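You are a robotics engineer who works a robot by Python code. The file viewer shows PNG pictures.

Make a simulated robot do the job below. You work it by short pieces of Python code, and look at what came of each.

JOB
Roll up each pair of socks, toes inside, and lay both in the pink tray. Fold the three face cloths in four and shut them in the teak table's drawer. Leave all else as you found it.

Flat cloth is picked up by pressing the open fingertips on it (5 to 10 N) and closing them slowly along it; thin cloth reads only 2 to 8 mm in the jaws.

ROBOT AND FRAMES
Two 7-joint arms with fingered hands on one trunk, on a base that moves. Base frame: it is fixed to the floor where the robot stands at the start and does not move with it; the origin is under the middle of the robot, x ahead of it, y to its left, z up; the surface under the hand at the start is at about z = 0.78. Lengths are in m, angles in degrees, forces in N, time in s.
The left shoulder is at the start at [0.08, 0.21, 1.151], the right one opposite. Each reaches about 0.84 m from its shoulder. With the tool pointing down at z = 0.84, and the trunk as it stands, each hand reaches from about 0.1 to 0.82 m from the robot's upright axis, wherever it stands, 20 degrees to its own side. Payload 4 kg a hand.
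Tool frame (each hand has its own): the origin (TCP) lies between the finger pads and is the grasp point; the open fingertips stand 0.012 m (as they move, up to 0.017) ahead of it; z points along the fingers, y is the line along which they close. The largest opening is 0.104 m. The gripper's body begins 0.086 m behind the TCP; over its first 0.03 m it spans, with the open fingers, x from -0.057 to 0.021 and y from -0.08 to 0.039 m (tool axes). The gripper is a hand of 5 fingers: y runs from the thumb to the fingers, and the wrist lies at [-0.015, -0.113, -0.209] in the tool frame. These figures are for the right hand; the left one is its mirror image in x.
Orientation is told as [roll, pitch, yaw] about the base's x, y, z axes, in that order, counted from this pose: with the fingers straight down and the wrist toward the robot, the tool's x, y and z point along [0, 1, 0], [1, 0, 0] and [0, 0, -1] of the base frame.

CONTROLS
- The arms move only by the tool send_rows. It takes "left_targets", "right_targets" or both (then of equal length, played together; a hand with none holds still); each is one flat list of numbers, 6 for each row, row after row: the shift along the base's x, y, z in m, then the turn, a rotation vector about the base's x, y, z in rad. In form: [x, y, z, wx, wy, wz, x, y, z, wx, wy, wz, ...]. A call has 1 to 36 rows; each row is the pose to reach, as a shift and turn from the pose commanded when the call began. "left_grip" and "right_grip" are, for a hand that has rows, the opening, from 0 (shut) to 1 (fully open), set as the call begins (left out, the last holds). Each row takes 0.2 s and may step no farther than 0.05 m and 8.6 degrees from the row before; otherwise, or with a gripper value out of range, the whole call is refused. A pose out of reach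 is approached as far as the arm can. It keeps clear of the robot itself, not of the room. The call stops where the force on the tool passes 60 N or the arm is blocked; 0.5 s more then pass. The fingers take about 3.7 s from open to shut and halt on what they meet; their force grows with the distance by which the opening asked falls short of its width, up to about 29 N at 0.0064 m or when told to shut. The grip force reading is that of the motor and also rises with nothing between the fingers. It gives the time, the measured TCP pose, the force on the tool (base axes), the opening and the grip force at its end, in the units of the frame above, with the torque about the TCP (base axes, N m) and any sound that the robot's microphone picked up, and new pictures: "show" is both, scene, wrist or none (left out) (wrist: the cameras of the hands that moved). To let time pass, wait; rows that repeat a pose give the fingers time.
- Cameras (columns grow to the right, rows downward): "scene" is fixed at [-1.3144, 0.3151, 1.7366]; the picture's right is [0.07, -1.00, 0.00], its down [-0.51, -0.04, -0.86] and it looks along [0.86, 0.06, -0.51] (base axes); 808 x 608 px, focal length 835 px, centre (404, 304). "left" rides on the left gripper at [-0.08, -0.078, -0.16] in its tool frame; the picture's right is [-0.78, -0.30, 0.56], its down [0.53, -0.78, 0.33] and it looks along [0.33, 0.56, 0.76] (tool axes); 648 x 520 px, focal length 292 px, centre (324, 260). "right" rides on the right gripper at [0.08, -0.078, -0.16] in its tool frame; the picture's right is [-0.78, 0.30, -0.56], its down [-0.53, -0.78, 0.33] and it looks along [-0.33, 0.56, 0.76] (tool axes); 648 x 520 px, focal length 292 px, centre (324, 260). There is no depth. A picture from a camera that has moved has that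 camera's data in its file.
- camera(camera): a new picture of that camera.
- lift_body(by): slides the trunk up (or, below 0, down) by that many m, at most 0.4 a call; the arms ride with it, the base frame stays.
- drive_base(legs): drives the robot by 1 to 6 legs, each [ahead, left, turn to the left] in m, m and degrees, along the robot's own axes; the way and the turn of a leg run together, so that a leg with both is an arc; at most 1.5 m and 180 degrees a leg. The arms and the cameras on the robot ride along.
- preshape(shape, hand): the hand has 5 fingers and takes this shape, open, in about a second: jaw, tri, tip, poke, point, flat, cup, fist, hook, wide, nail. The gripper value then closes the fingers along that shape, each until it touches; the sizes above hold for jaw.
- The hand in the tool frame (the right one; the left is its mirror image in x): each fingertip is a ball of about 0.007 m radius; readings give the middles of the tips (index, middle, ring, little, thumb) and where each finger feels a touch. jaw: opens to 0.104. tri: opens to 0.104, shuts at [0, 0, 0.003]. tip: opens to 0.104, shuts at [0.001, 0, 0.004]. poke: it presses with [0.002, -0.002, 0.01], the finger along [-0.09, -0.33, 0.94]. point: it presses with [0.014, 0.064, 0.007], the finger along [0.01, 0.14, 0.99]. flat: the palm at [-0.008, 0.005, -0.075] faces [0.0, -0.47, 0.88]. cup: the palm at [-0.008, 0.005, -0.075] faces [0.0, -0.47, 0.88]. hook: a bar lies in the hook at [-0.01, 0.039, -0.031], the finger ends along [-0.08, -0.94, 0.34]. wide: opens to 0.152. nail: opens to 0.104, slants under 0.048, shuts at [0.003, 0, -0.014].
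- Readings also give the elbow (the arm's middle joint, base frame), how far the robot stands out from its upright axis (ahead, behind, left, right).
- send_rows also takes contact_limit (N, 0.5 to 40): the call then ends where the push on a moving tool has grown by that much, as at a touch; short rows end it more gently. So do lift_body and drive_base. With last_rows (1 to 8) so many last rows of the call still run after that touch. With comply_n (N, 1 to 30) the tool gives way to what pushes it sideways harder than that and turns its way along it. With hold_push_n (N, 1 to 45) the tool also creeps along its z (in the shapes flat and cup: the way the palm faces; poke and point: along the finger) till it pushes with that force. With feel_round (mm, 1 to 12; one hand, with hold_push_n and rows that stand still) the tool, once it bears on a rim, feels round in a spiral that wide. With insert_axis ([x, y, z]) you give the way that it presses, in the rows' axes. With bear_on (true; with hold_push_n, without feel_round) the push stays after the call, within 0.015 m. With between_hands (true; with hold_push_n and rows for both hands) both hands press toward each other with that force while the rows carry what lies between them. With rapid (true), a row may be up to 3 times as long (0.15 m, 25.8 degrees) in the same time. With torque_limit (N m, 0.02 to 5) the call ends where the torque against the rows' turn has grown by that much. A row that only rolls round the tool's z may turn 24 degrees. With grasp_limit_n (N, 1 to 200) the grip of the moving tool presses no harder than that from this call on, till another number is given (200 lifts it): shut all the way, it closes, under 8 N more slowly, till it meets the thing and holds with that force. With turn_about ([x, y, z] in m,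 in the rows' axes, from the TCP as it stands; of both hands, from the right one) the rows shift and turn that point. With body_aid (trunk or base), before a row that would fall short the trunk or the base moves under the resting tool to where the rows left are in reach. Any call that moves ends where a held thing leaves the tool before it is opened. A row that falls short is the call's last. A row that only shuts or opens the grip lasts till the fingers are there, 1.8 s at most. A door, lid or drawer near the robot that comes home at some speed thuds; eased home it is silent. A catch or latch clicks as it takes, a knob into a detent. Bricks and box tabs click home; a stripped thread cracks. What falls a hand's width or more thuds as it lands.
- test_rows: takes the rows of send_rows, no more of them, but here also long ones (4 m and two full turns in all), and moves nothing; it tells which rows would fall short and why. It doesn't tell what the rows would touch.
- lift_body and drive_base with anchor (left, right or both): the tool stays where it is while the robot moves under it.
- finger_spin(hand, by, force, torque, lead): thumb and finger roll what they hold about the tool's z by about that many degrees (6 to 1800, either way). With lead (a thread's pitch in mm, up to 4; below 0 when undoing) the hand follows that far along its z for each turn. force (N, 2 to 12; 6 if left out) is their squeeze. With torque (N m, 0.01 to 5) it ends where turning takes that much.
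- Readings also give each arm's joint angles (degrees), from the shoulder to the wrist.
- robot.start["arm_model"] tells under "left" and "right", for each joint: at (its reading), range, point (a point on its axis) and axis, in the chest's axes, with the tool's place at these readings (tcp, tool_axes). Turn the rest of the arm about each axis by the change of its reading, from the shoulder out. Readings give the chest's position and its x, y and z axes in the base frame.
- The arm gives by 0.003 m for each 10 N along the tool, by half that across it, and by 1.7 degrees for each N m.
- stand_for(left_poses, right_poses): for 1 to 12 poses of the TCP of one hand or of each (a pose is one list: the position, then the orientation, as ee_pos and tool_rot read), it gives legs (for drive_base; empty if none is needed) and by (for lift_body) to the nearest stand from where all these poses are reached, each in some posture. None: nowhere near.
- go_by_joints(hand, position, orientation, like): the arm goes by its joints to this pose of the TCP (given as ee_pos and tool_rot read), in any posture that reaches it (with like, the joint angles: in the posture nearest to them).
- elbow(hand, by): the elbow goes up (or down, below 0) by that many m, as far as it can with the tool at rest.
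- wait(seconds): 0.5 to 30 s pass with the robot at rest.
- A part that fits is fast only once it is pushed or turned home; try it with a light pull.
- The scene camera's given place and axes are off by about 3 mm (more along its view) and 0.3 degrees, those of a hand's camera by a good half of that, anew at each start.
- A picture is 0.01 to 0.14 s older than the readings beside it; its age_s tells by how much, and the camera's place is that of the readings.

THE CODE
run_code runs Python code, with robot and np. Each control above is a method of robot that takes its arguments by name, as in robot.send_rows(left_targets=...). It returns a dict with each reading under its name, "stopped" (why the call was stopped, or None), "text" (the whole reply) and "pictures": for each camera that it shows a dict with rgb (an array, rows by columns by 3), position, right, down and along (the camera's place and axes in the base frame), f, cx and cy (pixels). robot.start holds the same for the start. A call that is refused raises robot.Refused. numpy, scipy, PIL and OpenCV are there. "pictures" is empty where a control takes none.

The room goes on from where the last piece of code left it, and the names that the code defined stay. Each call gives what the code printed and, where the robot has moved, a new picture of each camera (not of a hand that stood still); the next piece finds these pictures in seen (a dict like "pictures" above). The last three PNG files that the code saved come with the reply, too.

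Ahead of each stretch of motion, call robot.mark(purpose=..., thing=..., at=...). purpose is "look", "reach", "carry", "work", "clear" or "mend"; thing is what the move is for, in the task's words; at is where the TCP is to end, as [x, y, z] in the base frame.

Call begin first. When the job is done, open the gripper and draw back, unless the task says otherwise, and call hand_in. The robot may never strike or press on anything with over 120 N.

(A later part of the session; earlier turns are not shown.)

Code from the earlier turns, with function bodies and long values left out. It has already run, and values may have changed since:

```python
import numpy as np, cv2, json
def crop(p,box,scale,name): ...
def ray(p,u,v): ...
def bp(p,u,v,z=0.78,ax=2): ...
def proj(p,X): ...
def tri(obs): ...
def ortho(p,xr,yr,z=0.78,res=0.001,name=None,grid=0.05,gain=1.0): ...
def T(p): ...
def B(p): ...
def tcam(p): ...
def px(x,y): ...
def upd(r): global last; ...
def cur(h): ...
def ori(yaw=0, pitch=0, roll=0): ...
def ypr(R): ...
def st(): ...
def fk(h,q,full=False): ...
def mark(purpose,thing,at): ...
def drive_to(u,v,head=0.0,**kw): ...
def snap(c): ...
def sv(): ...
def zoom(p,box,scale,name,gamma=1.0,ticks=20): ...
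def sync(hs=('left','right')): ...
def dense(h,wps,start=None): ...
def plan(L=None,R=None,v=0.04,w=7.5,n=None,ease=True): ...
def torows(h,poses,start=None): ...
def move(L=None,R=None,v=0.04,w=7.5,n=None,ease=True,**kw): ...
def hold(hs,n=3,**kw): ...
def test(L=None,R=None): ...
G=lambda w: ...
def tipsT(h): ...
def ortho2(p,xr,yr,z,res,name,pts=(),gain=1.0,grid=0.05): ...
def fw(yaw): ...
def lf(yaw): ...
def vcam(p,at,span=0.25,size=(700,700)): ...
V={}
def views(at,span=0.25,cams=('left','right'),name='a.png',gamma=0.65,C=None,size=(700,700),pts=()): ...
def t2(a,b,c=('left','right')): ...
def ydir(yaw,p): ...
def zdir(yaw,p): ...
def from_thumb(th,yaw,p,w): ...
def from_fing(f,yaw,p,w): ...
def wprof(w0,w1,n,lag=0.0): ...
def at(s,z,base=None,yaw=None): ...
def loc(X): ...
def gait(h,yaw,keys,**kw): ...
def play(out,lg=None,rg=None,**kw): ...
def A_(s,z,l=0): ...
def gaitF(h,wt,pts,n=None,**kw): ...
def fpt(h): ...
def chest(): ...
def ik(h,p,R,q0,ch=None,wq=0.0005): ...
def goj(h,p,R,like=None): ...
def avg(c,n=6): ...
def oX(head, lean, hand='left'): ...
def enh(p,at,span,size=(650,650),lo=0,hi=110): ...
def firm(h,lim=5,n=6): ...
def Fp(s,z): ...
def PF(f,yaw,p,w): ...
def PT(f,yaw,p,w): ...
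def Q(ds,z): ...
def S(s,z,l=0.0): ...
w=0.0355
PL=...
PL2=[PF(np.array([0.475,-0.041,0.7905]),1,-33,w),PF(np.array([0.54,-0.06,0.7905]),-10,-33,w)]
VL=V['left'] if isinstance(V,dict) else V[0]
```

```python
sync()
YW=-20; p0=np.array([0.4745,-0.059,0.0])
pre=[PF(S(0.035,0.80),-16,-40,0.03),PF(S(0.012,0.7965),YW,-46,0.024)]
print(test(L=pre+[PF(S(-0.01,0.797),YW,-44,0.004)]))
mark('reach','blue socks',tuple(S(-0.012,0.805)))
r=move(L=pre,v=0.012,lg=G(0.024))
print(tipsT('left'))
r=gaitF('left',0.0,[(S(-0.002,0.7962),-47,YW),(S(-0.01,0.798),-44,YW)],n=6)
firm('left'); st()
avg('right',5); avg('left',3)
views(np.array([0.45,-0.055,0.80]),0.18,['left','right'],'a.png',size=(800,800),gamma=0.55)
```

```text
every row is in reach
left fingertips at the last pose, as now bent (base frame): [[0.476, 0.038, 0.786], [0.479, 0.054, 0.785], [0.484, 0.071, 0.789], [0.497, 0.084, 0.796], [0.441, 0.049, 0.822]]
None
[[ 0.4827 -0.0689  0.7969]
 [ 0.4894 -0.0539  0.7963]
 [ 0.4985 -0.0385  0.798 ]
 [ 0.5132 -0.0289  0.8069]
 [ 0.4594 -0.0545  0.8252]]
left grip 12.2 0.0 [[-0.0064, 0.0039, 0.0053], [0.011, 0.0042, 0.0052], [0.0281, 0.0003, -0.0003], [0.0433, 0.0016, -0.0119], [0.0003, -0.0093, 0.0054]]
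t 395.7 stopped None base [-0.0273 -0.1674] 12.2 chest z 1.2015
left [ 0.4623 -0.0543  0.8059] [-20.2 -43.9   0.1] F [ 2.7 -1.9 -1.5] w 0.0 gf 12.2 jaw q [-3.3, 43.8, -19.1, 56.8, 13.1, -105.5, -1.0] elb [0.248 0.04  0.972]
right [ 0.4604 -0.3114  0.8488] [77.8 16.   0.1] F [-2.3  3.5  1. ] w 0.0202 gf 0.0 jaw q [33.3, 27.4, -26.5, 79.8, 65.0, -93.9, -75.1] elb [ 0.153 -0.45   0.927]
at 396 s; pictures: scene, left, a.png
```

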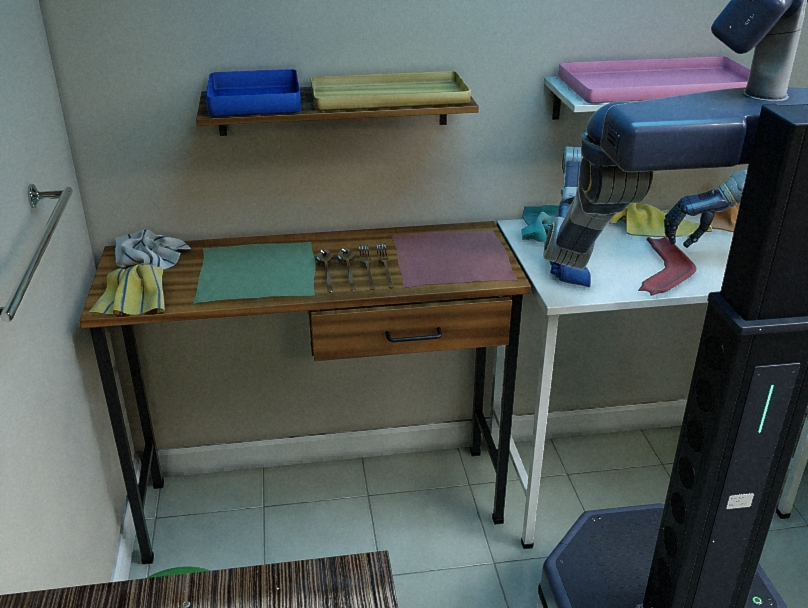

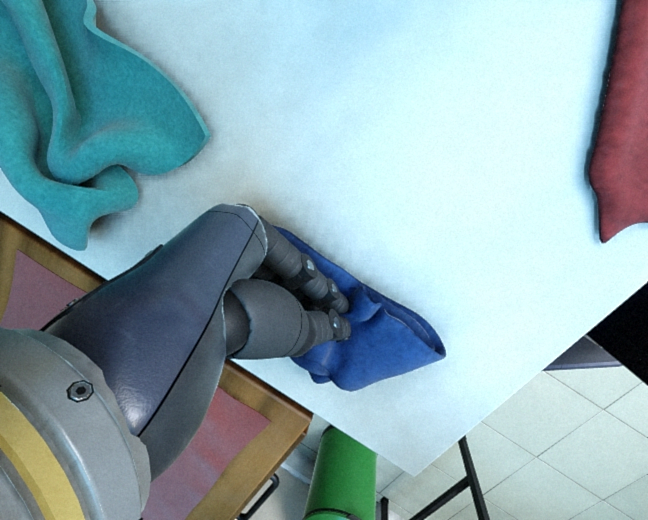

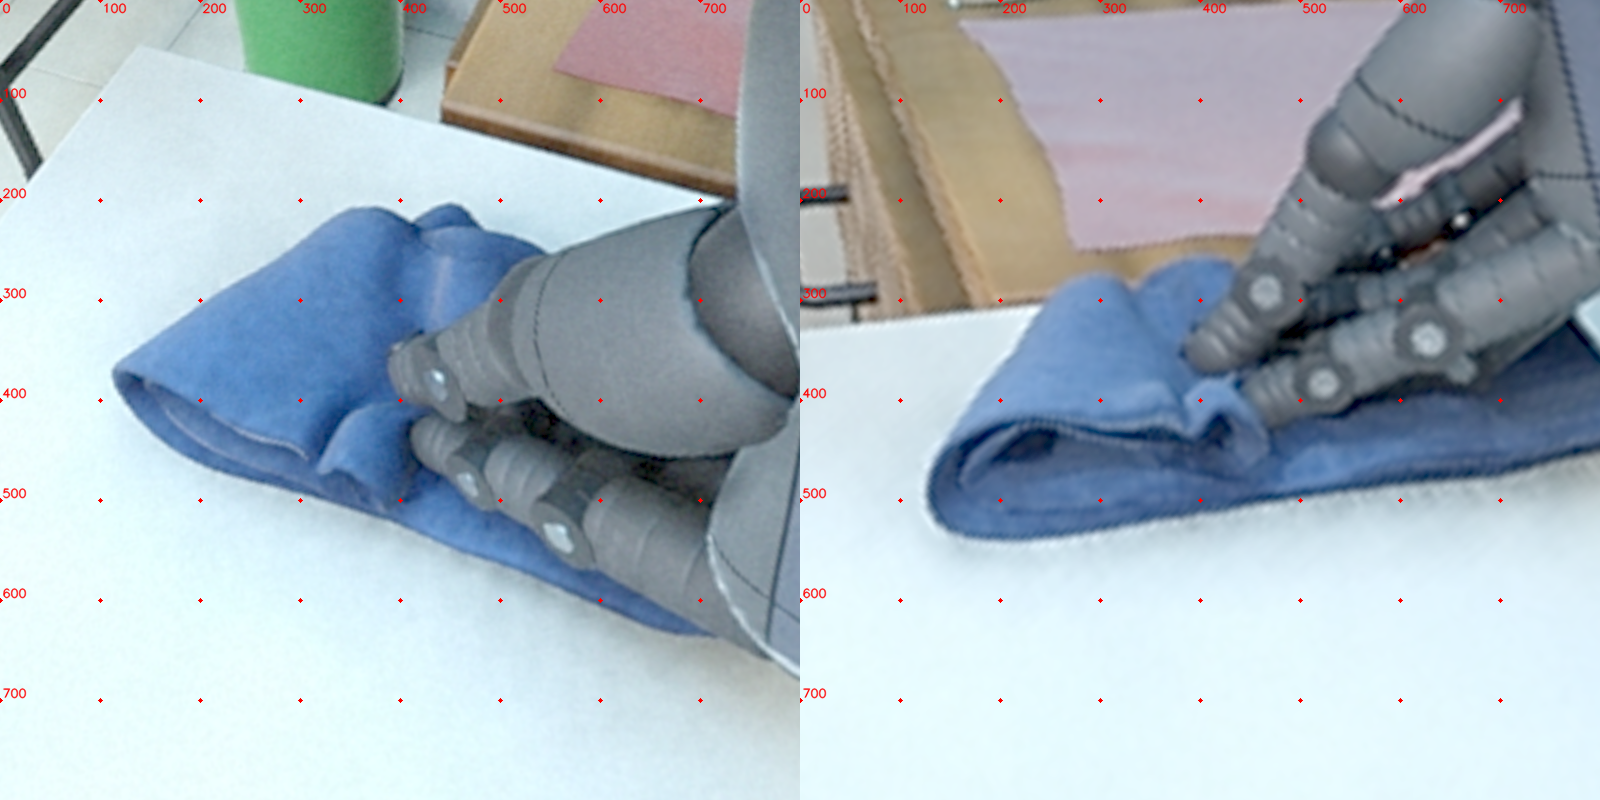

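```python
sync()
pc,Rc=cur('left')
d=-fw(-24)
PL=[(pc+0.012*d+np.array([0,0,0.004]),ori(-21,-47)),(pc+0.04*d+np.array([0,0,0.005]),ori(-24,-52))]
mark('work','blue socks',tuple(PL[-1][0]))
r=move(L=PL,v=0.008); st()
avg('right',5); avg('left',3)
views(np.array([0.43,-0.05,0.80]),0.18,['left','right'],'a.png',size=(800,800),gamma=0.55)
```

```text
t 397.8 stopped None base [-0.0273 -0.1674] 12.2 chest z 1.2015
left [ 0.4257 -0.0383  0.8104] [-23.7 -51.9   0.1] F [ 2.8 -1.5 -0.4] w 0.0 gf 12.1 jaw q [-2.4, 42.0, -20.7, 58.8, 12.7, -113.4, -3.9] elb [0.242 0.043 0.966]
right [ 0.4605 -0.3114  0.8488] [77.8 16.   0.1] F [-2.2  3.4  1. ] w 0.0202 gf 0.1 jaw q [33.3, 27.4, -26.5, 79.8, 65.0, -93.9, -75.1] elb [ 0.153 -0.45   0.927]
at 398 s; pictures: scene, left, a.png
```

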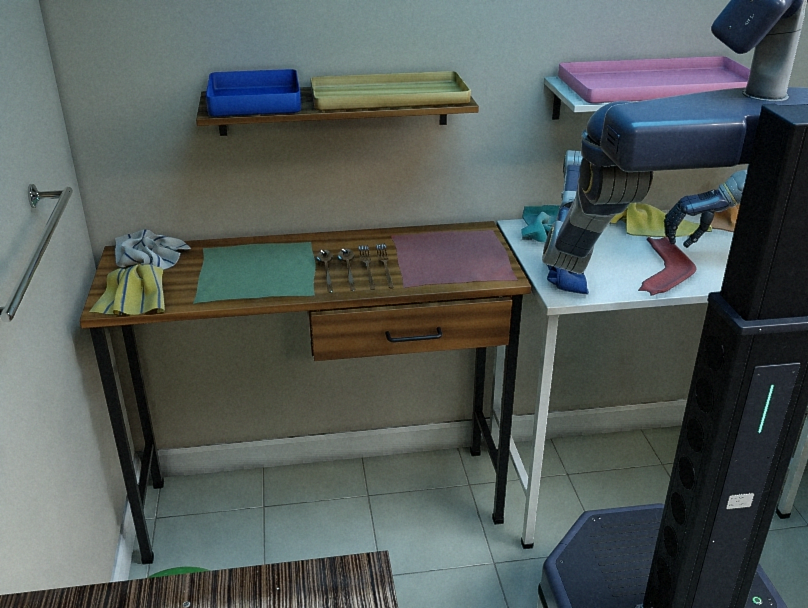

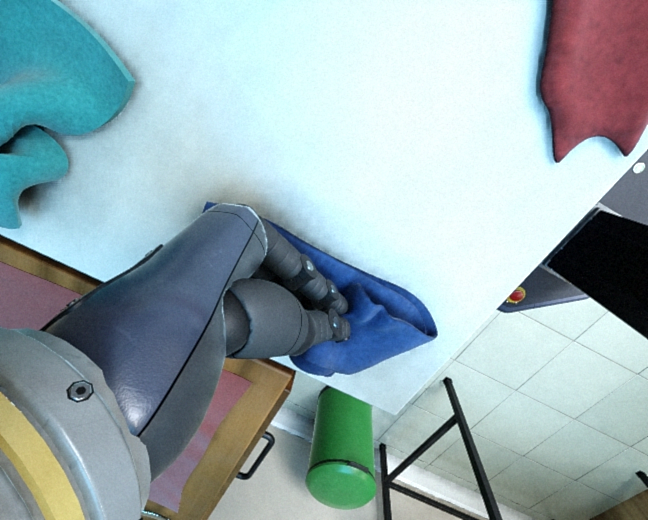

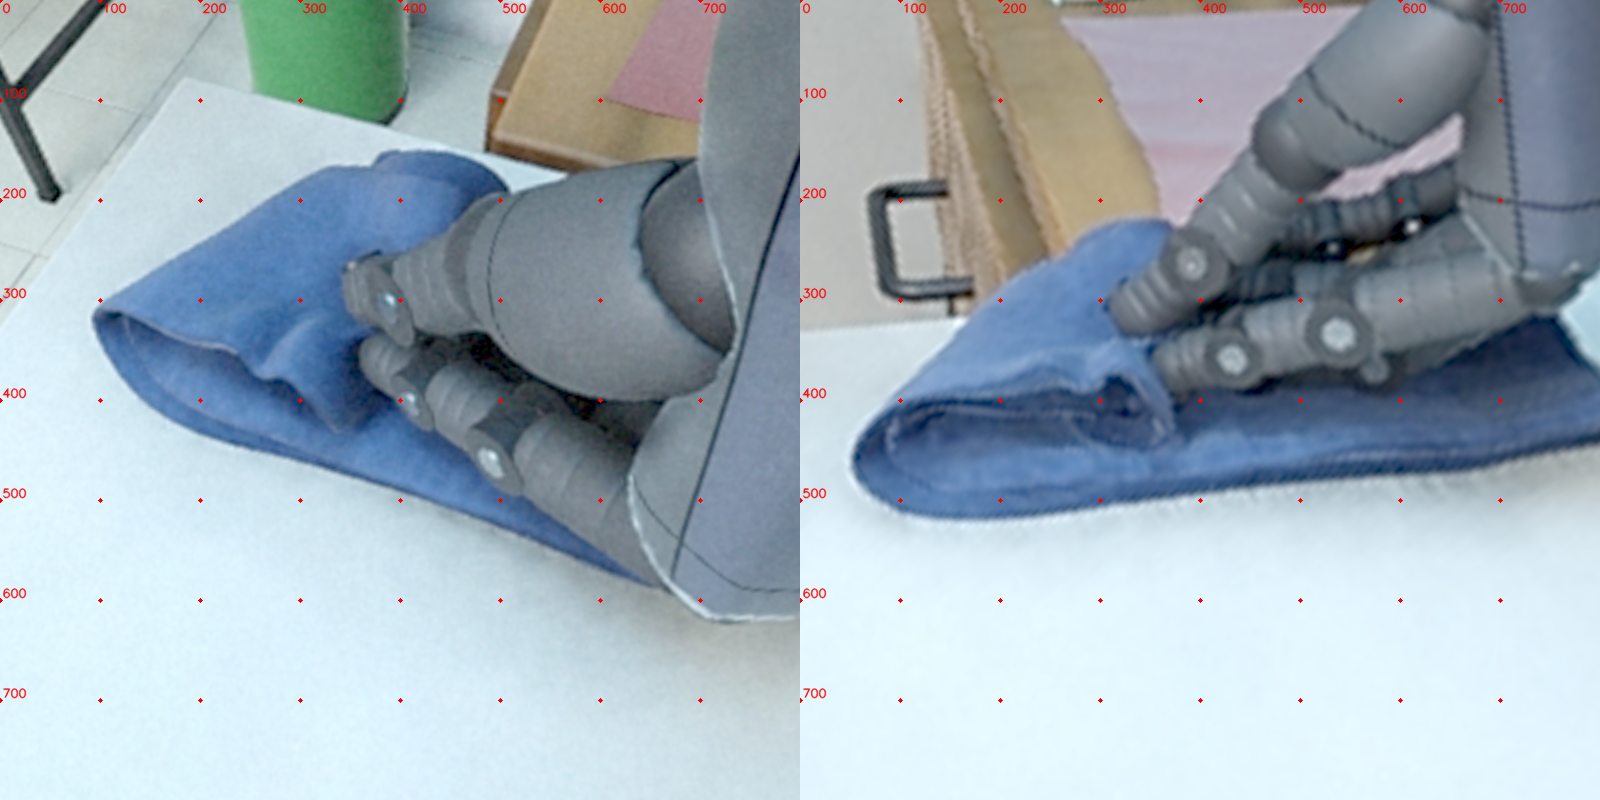

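```python
pl=avg('left',2); print(bp(pl,207,203,0.795))
avg('right',5)
views(np.array([0.45,-0.05,0.80]),0.28,['left','right'],'a.png',size=(800,800),gamma=0.55)
```

```text
[ 0.5308 -0.0609  0.795 ]
at 398 s; pictures: a.png
```

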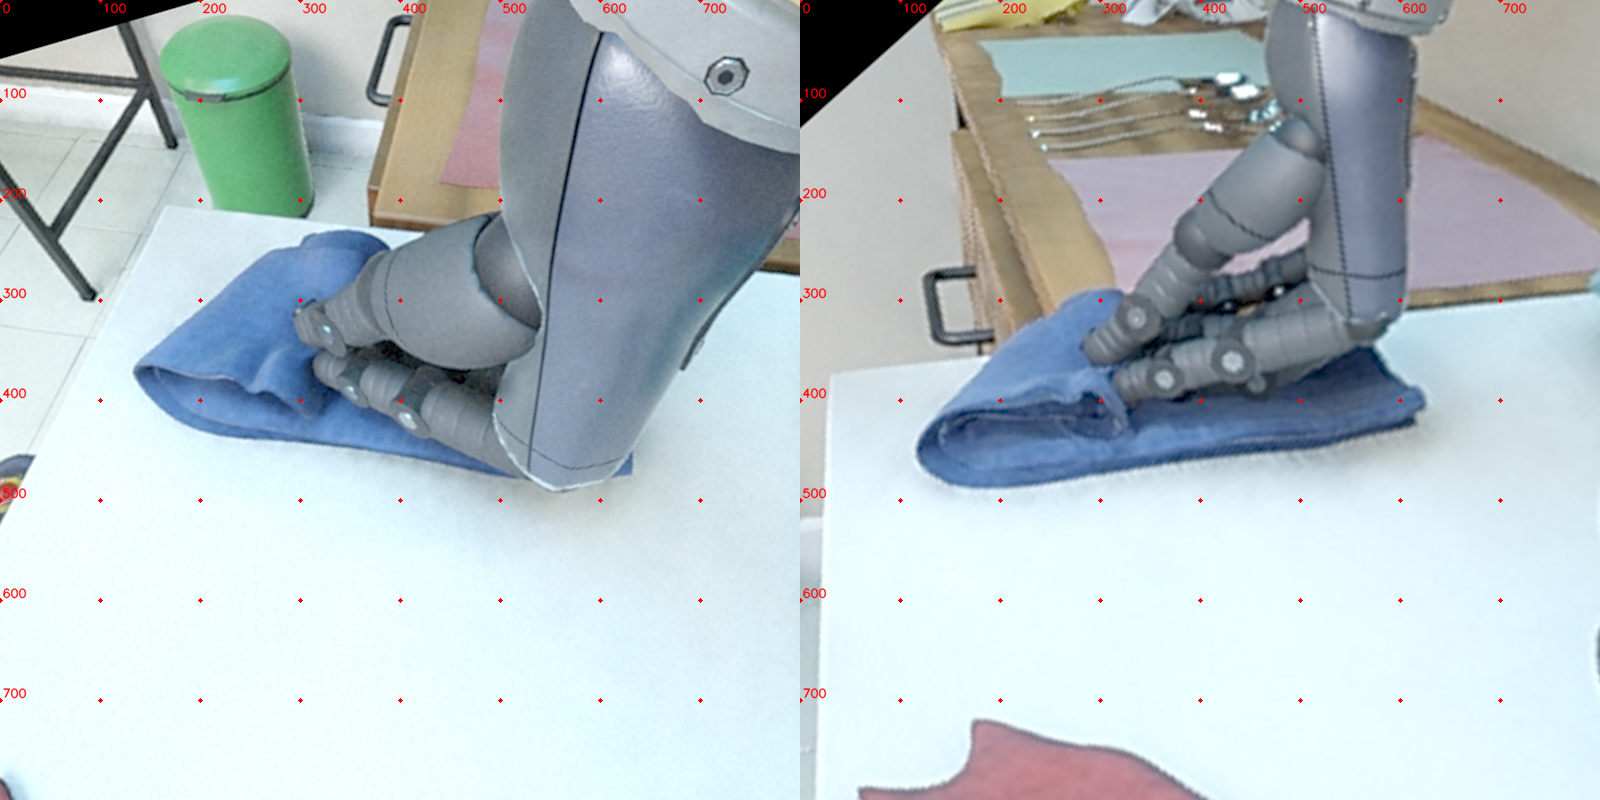

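```python
sync()
PL=[(np.array([0.425,-0.038,0.815]),ori(-24,-15)),(np.array([0.422,-0.037,0.818]),ori(-22,24))]
PR=[(np.array([0.49,-0.24,0.85]),ori(82,12)),(np.array([0.512,-0.15,0.84]),ori(86,6))]
print(test(L=PL)); print(test(R=PR+[(np.array([0.508,-0.04,0.82]),ori(88,3)),(np.array([0.508,-0.04,0.795]),ori(88,3)),(np.array([0.56,-0.04,0.795]),ori(80,3))]))
```

```text
every row is in reach
left fingertips at the last pose, as now bent (base frame): [[0.426, 0.048, 0.816], [0.428, 0.064, 0.815], [0.425, 0.082, 0.819], [0.425, 0.097, 0.83], [0.414, 0.056, 0.81]]
None
right hand would fall short: row 3 (row 3: the arm would meet the other arm; short by 0.016 m and 1.0 degrees; another posture of the arm reaches the last pose; with body_aid the robot looks for a place from which the rows are in reach)
right fingertips at the last pose, as now bent (base frame): [[0.549, 0.098, 0.792], [0.566, 0.099, 0.792], [0.583, 0.1, 0.796], [0.596, 0.103, 0.808], [0.557, 0.064, 0.791]]
None
at 398 s; pictures: scene
```

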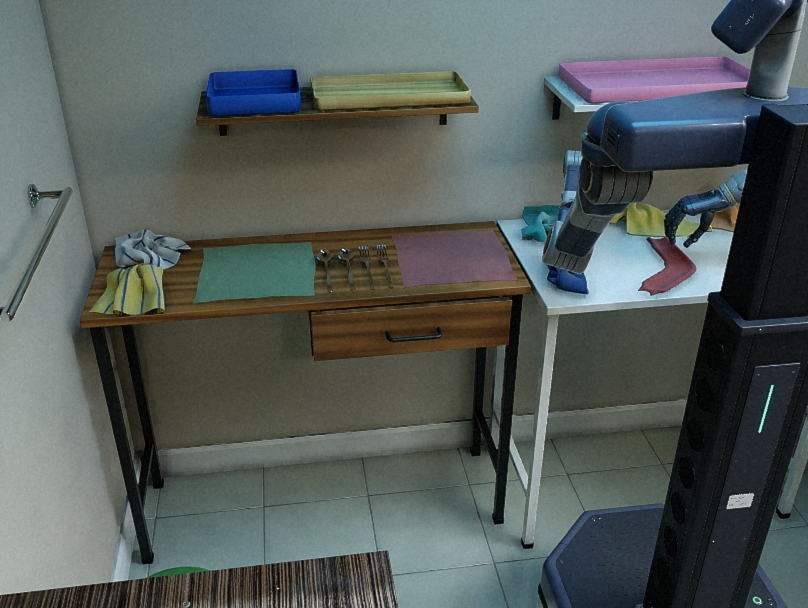

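```python
mark('work','blue socks',(0.422,-0.037,0.818))
r=move(L=PL,R=[(np.array([0.475,-0.28,0.85]),ori(80,14)),(np.array([0.505,-0.21,0.845]),ori(84,9))],v=0.02); st()
PR=[(np.array([0.512,-0.12,0.835]),ori(87,5)),(np.array([0.508,-0.042,0.818]),ori(88,3)),(np.array([0.508,-0.04,0.7955]),ori(88,3))]
print(test(R=PR+[(np.array([0.56,-0.04,0.795]),ori(80,3))]))
avg('right',5); avg('left',2)
views(np.array([0.45,-0.05,0.80]),0.24,['left','right'],'a.png',size=(800,800),gamma=0.55)
ortho2(avg('right',4),(0.33,0.62),(-0.14,0.07),0.79,0.0004,'b.png',gain=1.4)
```

```text
t 401.1 stopped None base [-0.0273 -0.1674] 12.2 chest z 1.2015
left [ 0.4217 -0.0364  0.8187] [-22.2  23.9   0. ] F [-1.5 -0.8  0.4] w 0.0 gf 11.4 jaw q [13.8, -16.0, -9.6, 110.8, 33.2, -42.8, -41.9] elb [-0.045  0.022  0.919]
right [ 0.505  -0.2096  0.8448] [84.   8.9  0.2] F [-1.   1.5  0.6] w 0.0202 gf 0.1 jaw q [15.0, 39.2, -31.0, 66.9, 62.2, -84.1, -68.0] elb [ 0.223 -0.432  0.958]
every row is in reach
right fingertips at the last pose, as now bent (base frame): [[0.549, 0.098, 0.792], [0.566, 0.099, 0.792], [0.583, 0.1, 0.796], [0.596, 0.103, 0.808], [0.557, 0.064, 0.791]]
None
at 401 s; pictures: scene, right, left, a.png, b.png
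```

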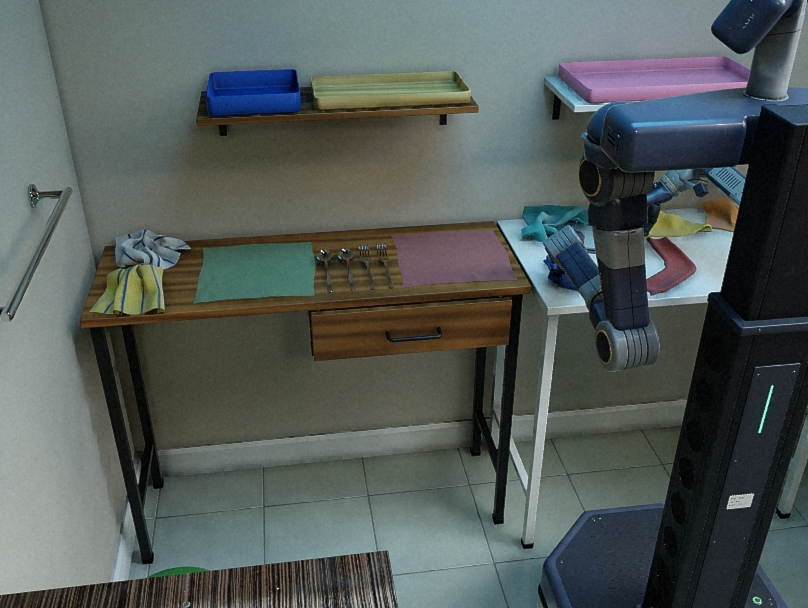

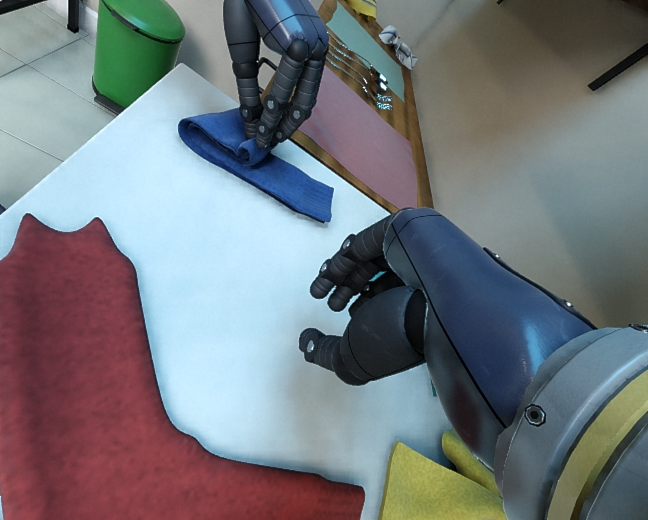

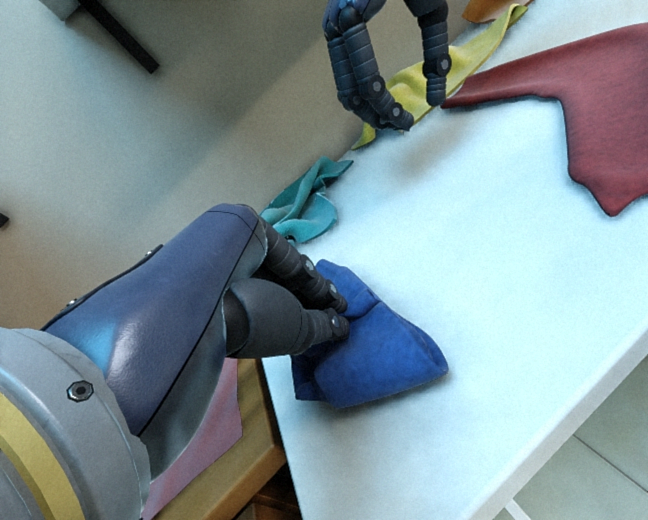

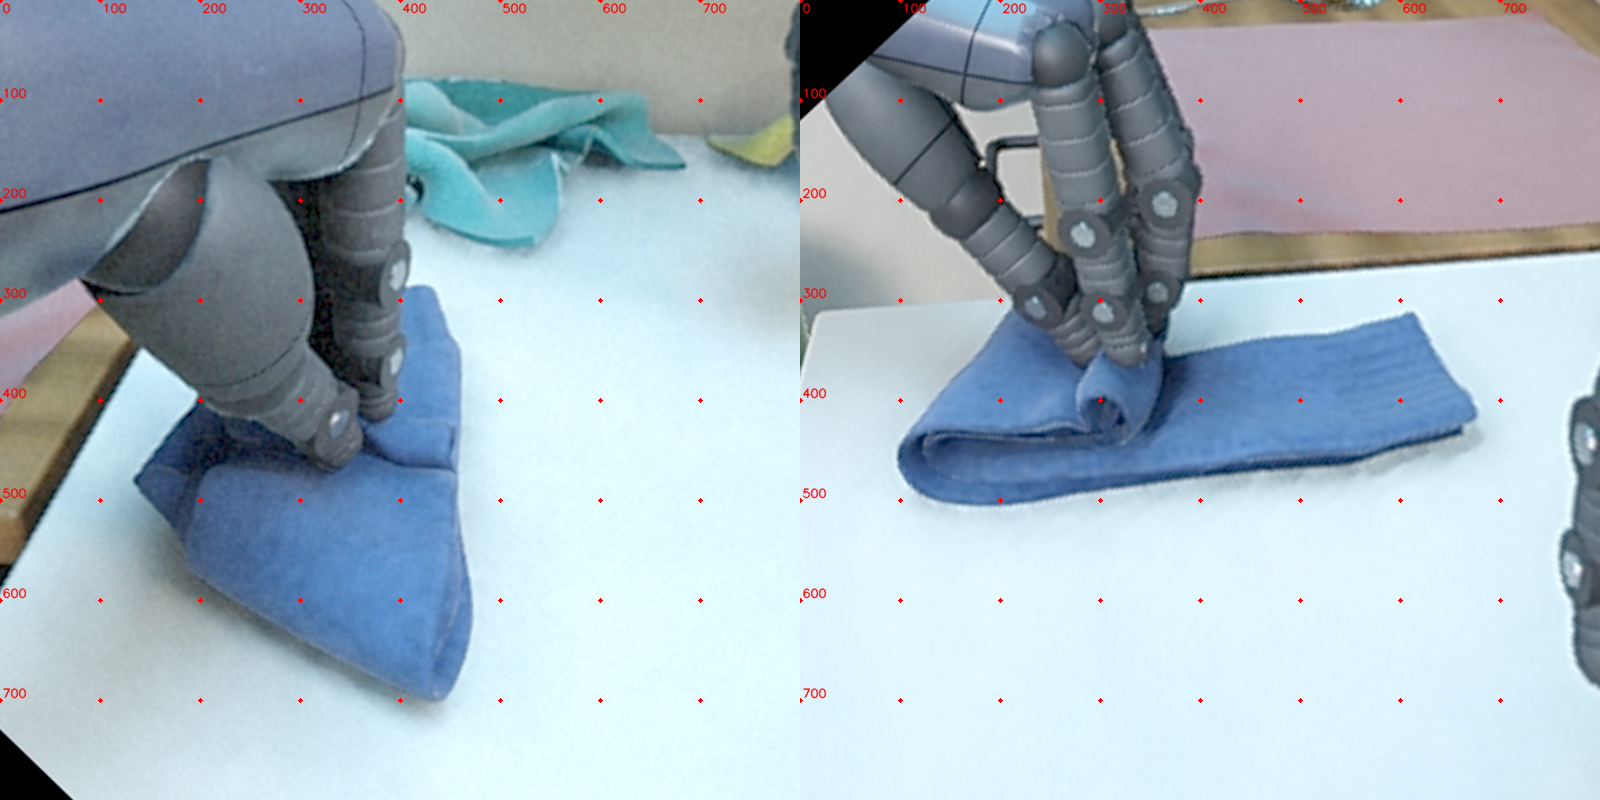

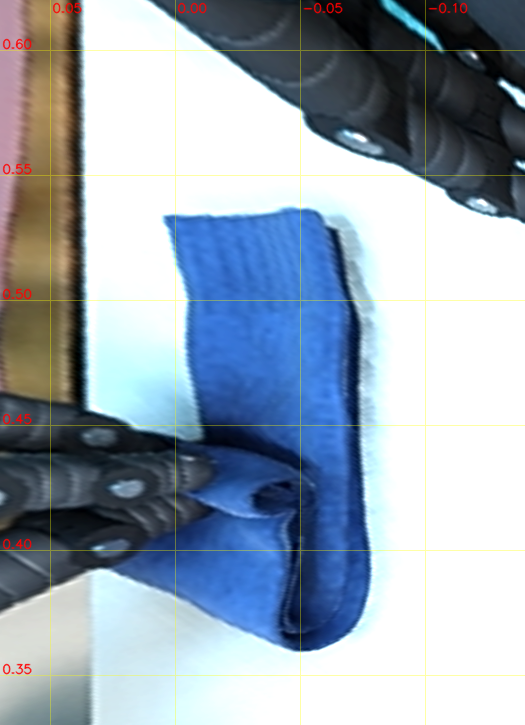

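```python
sync()
PR=[(np.array([0.512,-0.12,0.835]),ori(87,5)),(np.array([0.508,-0.034,0.818]),ori(88,3)),(np.array([0.508,-0.031,0.7955]),ori(88,3))]
mark('work','blue socks',(0.555,-0.04,0.7945))
r=move(R=PR,v=0.025)
r=move(R=[(np.array([0.511,-0.031,0.7943]),ori(88,3)),(np.array([0.553,-0.04,0.7943]),ori(86,3))],v=0.009); st()
avg('right',5); avg('left',2)
views(np.array([0.42,-0.04,0.80]),0.16,['left','right'],'a.png',size=(800,800),gamma=0.5)
```

```text
t 406.2 stopped None base [-0.0273 -0.1674] 12.2 chest z 1.201
left [ 0.4215 -0.0361  0.8188] [-22.2  23.9   0. ] F [-1.3 -0.8  0.4] w 0.0 gf 12.3 jaw q [13.8, -16.0, -9.7, 110.9, 33.0, -43.0, -41.7] elb [-0.045  0.022  0.918]
right [ 0.5531 -0.0388  0.7955] [85.9  2.9 -0. ] F [-2.8  1.8  4.8] w 0.0208 gf 0.1 jaw q [-16.8, 60.1, -30.6, 22.1, 64.8, -61.5, -71.1] elb [ 0.299 -0.312  1.037]
at 408 s; pictures: scene, right, a.png
```

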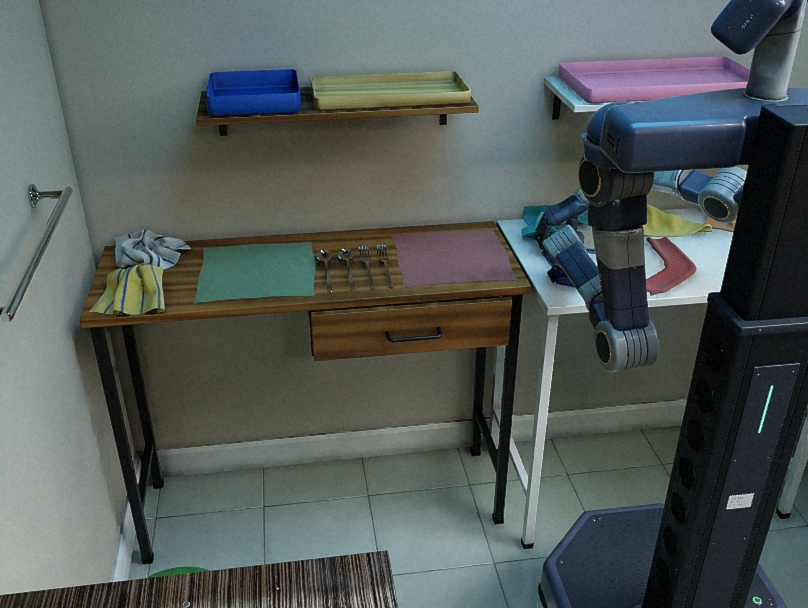

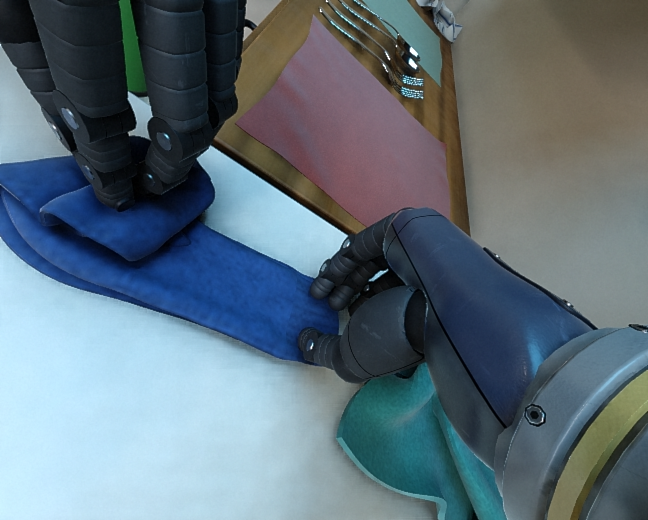

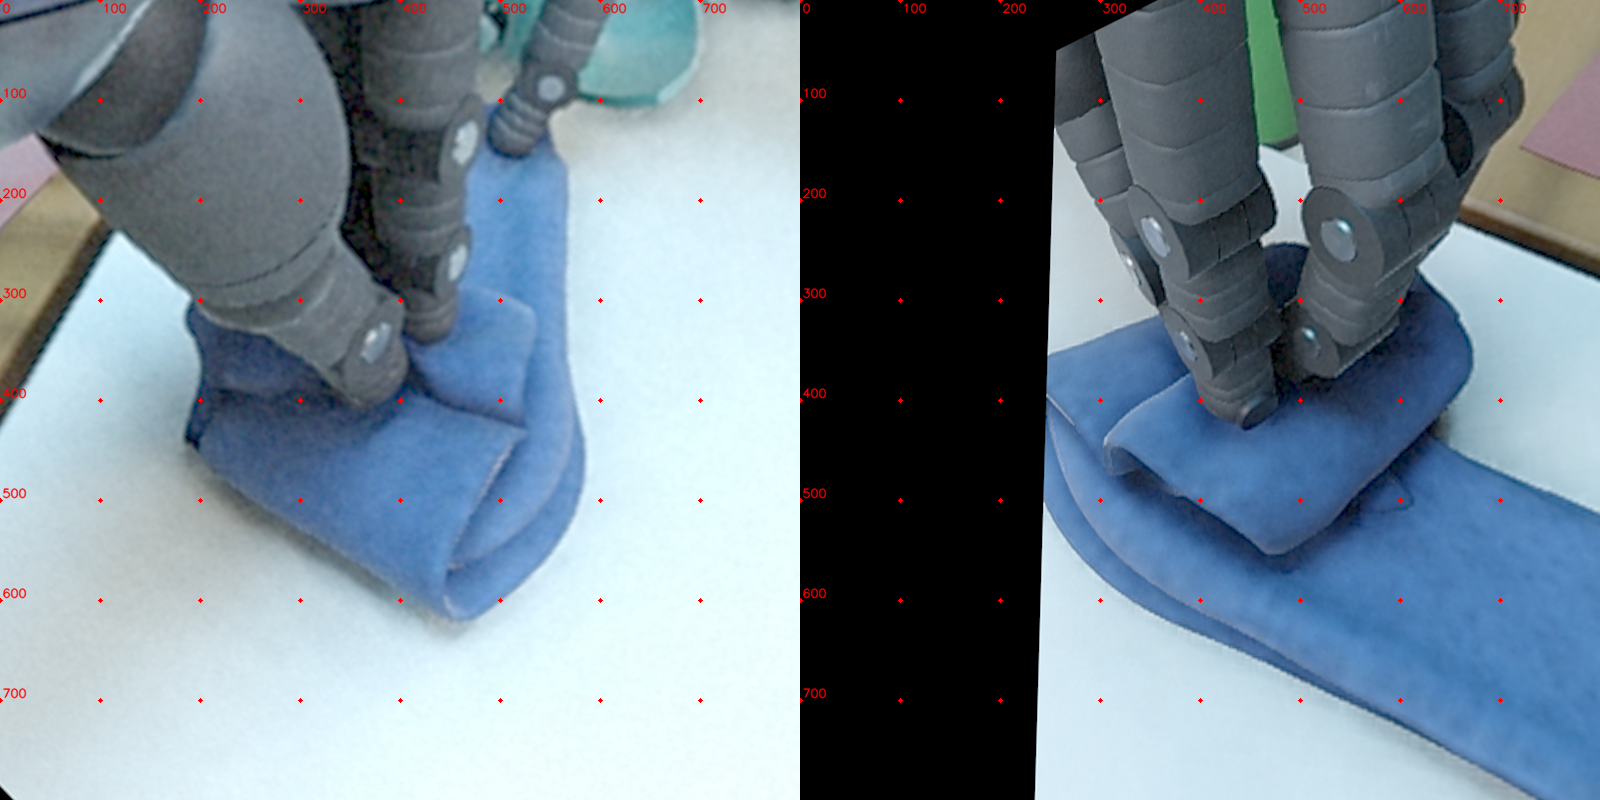

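```python
sync()
mark('clear','blue socks',(0.41,-0.032,0.86))
r=move(L=[(np.array([0.421,-0.036,0.822]),ori(-22,22)),(np.array([0.41,-0.03,0.862]),ori(-22,14))],n=6,lg=G(0.035)); st()
avg('right',5); avg('left',5)
views(np.array([0.425,-0.04,0.795]),0.15,['left','right'],'a.png',size=(800,800),gamma=0.5)
```

```text
t 410.9 stopped None base [-0.0273 -0.1674] 12.2 chest z 1.201
left [ 0.4108 -0.0315  0.8616] [-22.2  13.9   0.2] F [-0.9 -0.5 -0.6] w 0.0344 gf 0.1 jaw q [13.8, -7.7, -13.2, 119.7, 18.2, -65.1, -24.4] elb [-0.004  0.034  0.906]
right [ 0.5533 -0.0387  0.7955] [85.9  2.9 -0. ] F [-2.6  1.7  5. ] w 0.0206 gf 0.1 jaw q [-16.8, 60.1, -30.7, 22.2, 64.8, -61.5, -71.1] elb [ 0.299 -0.312  1.036]
at 411 s; pictures: scene, left, a.png
```

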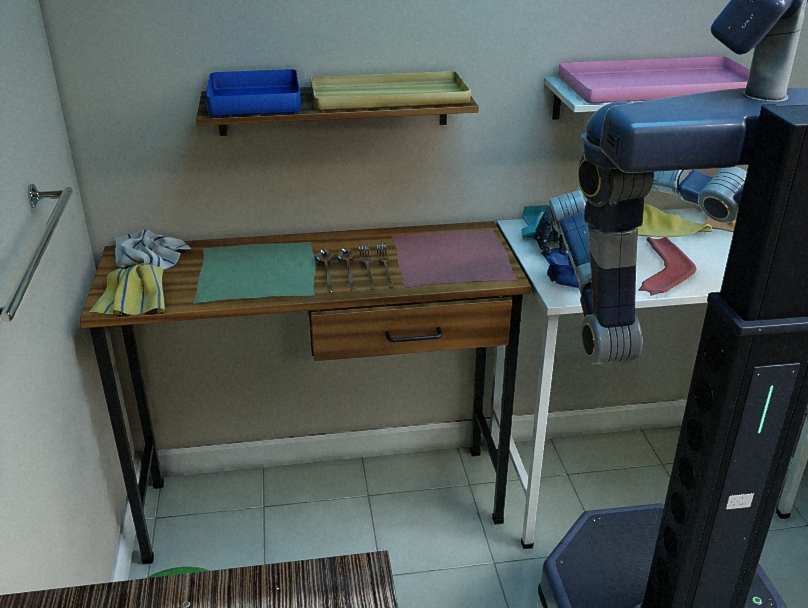

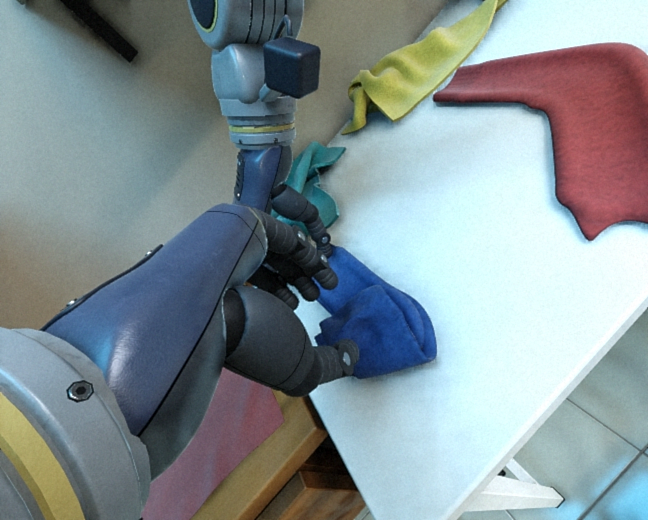

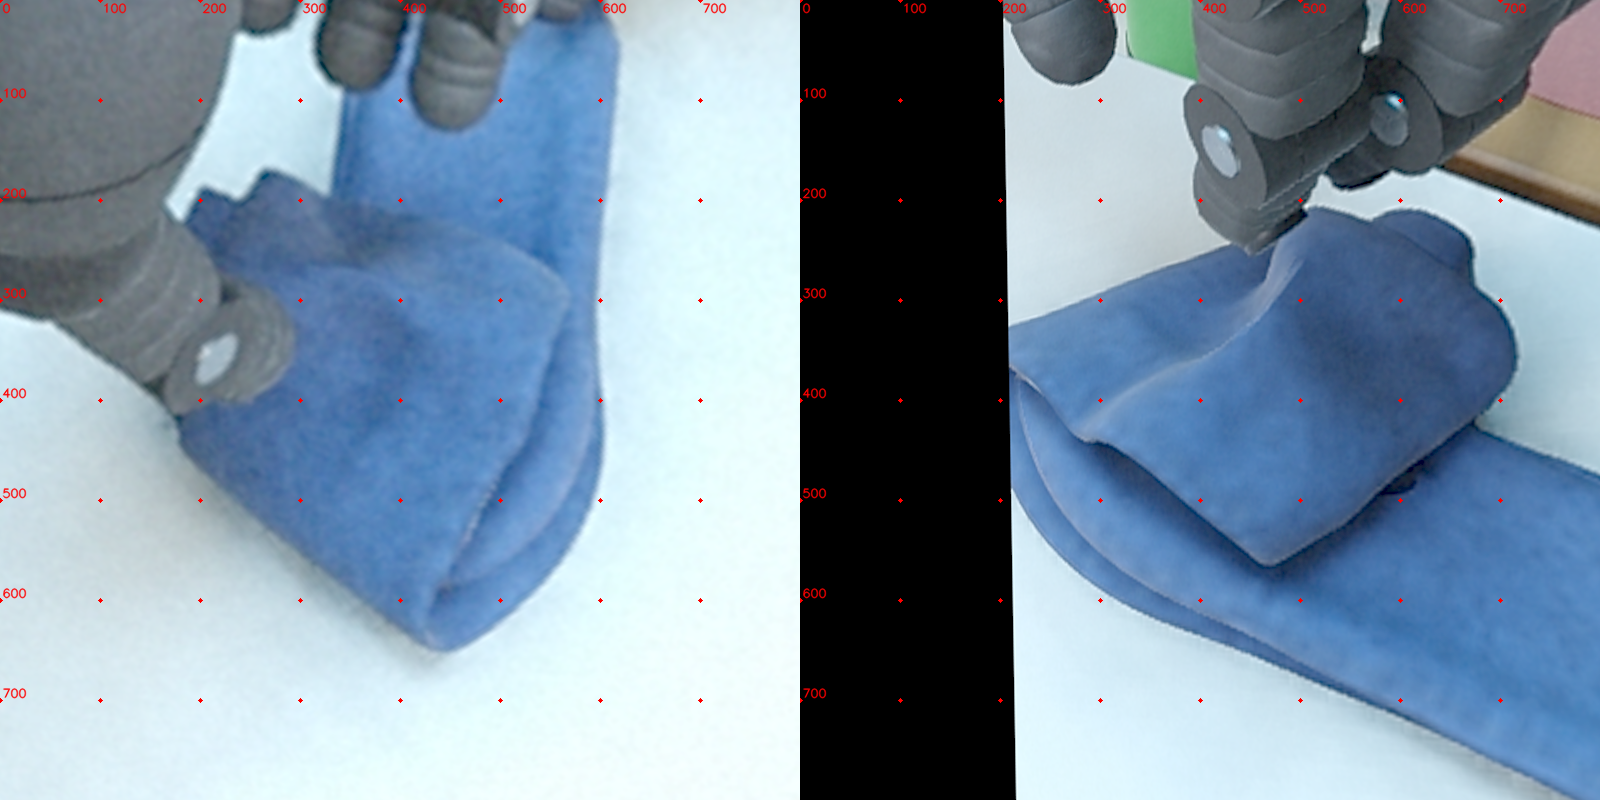

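```python
sync()
mark('reach','blue socks',(0.335,-0.01,0.83))
r=move(L=[(np.array([0.335,-0.01,0.84]),ori(-20,22))],v=0.03)
r=robot.preshape(shape='flat',hand='left'); upd(r); sync(); st()
print(r['text'][:1500])
print(tipsT('left'))
avg('right',2); avg('left',2); snap('scene')
```

```text
t 413.3 stopped None base [-0.0273 -0.1675] 12.2 chest z 1.2011
left [ 0.3352 -0.01    0.8401] [-19.7  22.1  -0.1] F [ 0.6 -0.9 -1.1] w 0.096 gf 0.1 flat q [15.6, -34.5, -2.3, 125.8, 40.7, -45.3, -51.1] elb [-0.125 -0.006  0.965]
right [ 0.5533 -0.0393  0.7944] [85.9  3.  -0. ] F [-1.1  1.6  2.6] w 0.016 gf 7.6 jaw q [-16.8, 60.0, -30.6, 22.1, 64.9, -61.4, -71.3] elb [ 0.299 -0.313  1.036]
clock: 413.3
left_ee_pos: [0.3295, 0.0622, 0.8401]
left_tool_rot: [-0.1, -22.1, -7.3]
left_wrist_force: [0.8, -0.7, -1.1]
left_moment: [0.07, -0.12, 0.07]
left_width: 0.096
left_grasp_force: 0.1
left_shape: flat
left_fingertips: [[-0.0116, 0.0918, -0.0188], [0.0101, 0.1, -0.0125], [0.0328, 0.0948, -0.0209], [0.0534, 0.0689, -0.0292], [-0.0446, 0.0548, -0.0472]]
left_joint angles: [15.6, -34.5, -2.3, 125.8, 40.7, -45.3, -51.1]
left_elbow: [-0.121, -0.033, 0.965]
right_ee_pos: [0.5488, 0.0804, 0.7944]
right_tool_rot: [0.0, -3.0, 98.3]
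right_wrist_force: [-1.4, 1.3, 2.6]
right_moment: [-0.37, -0.2, 0.05]
right_width: 0.016
right_grasp_force: 7.6
right_shape: jaw
right_fingertips: [[0.0058, 0.0115, 0.0031], [-0.0114, 0.0126, 0.0031], [-0.0276, 0.0106, -0.0006], [-0.0416, 0.0124, -0.0118], [0.0006, -0.0068, 0.0001]]
right_joint angles: [-16.8, 60.0, -30.6, 22.1, 64.9, -61.4, -71.3]
right_elbow: [0.359, -0.242, 1.036]
trunk travel left (down, up): [-0.576, 0.264]
robot x, y, heading: [0.0093, -0.1695, 12.2]
stands out: [0.64, 0.27, 0.29, 0.29]
chest position: [0.0134, -0.1669, 1.2011]
chest axes: [[0.9763, 0.2166, -0.0019], [-0.2166, 0.9763, -0.0005], [0.0017, 0.0009, 1.0]]
[[ 0.4047 -0.0472  0.8921]
 [ 0.4214 -0.0301  0.8893]
 [ 0.4216 -0.0061  0.8951]
 [ 0.403   0.0225  0.893 ]
 [ 0.3512 -0.063   0.9045]]
at 413 s; pictures: scene, right, left
```

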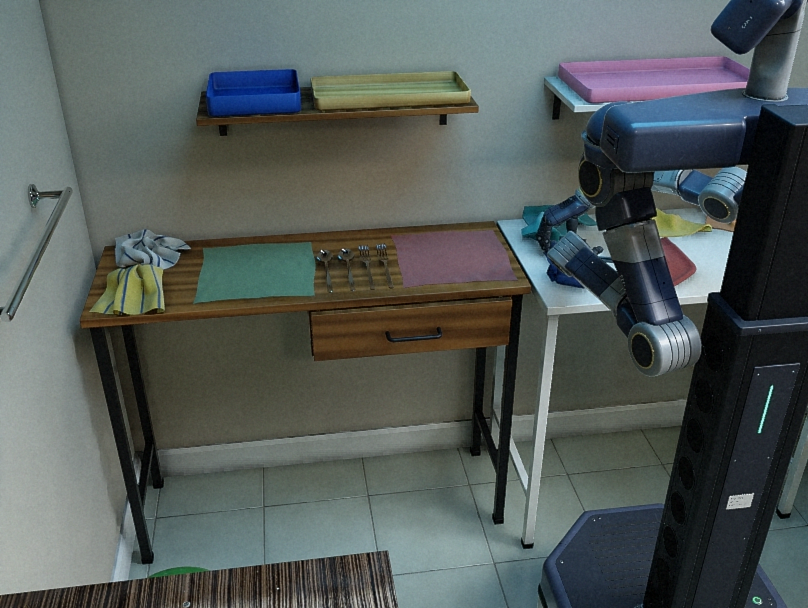

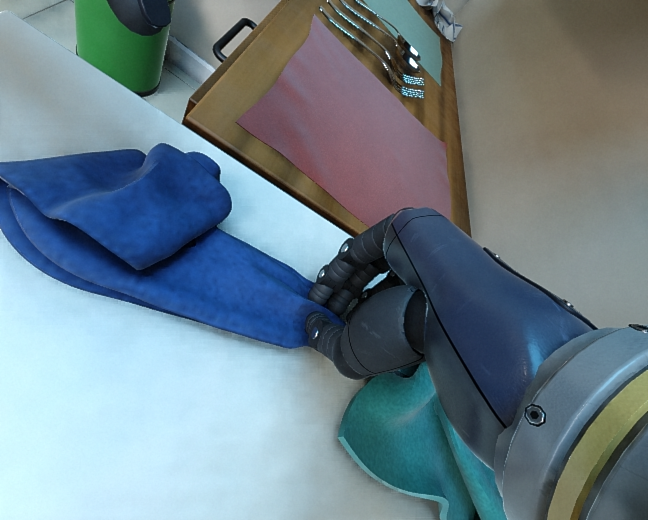

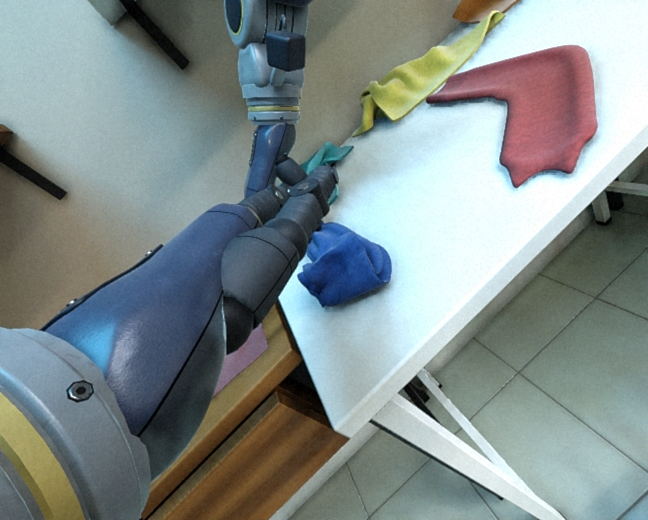

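```python
sync()
def FL(tip,yaw,zpad,pitch=34):
    # TCP pose of the flat left hand whose middle fingertip is over tip (u,v), pads at height zpad
    R=ori(yaw,pitch); s,c=np.sin(np.radians(pitch)),np.cos(np.radians(pitch))
    f=0.100*c-0.0125*s; h=0.100*s+0.0125*c-0.007
    p=np.array([tip[0],tip[1],0.0])-f*fw(yaw)-0.012*lf(yaw); p[2]=zpad-h
    return (p,R)
A=[FL((0.424,-0.022),-18,0.84),FL((0.428,-0.022),-18,0.803)]
Bs=[FL((0.47,-0.034),-15,0.803)]
print(test(L=A+Bs+[FL((0.505,-0.04),-10,0.804)]))
```

```text
every row is in reach
left fingertips at the last pose, as now bent (base frame): [[0.492, 0.046, 0.812], [0.501, 0.067, 0.811], [0.492, 0.09, 0.815], [0.465, 0.109, 0.807], [0.447, 0.01, 0.814]]
None
at 413 s; pictures: scene
```

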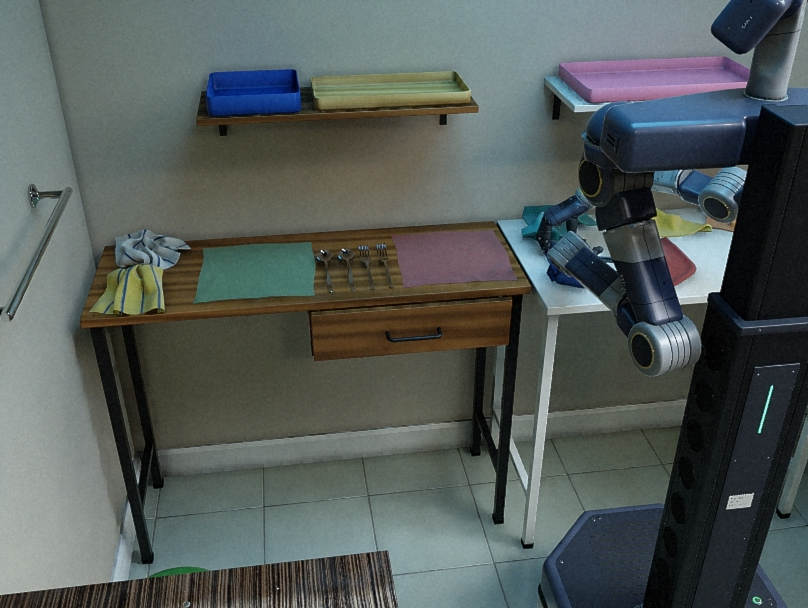

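```python
mark('work','blue socks',tuple(Bs[0][0]))
r=move(L=A,v=0.02); st()
avg('right',3); avg('left',3)
views(np.array([0.44,-0.035,0.795]),0.17,['left','right'],'a.png',size=(700,700),gamma=0.5)
r=move(L=Bs,v=0.01); st()
avg('right',3); avg('left',3)
views(np.array([0.44,-0.035,0.795]),0.17,['left','right'],'b.png',size=(700,700),gamma=0.5)
```

```text
t 415.0 stopped None base [-0.0273 -0.1674] 12.2 chest z 1.2012
left [ 0.3523 -0.0094  0.7437] [-18.1  34.1   0. ] F [-0.9 -0.6  0.6] w 0.096 gf 0.0 flat q [9.5, -32.6, 1.9, 98.2, 96.6, -28.2, -106.7] elb [-0.121  0.013  0.959]
right [ 0.5532 -0.039   0.795 ] [85.9  3.  -0. ] F [-1.   1.9  3.9] w 0.0105 gf 1.1 jaw q [-16.8, 60.0, -30.6, 22.1, 64.8, -61.4, -71.2] elb [ 0.299 -0.313  1.036]
t 421.3 stopped None base [-0.0273 -0.1674] 12.2 chest z 1.2012
left [ 0.3936 -0.0262  0.7435] [-15.2  34.   -0. ] F [-0.6 -1.4 -0.8] w 0.096 gf 0.1 flat q [8.4, -26.3, -4.3, 95.6, 90.0, -18.0, -98.6] elb [-0.095  0.023  0.941]
right [ 0.5532 -0.0391  0.795 ] [85.9  3.  -0. ] F [-1.   1.8  4.1] w 0.0105 gf 0.4 jaw q [-16.7, 60.0, -30.6, 22.2, 64.8, -61.4, -71.2] elb [ 0.299 -0.313  1.036]
at 421 s; pictures: scene, right, left, a.png, b.png
```

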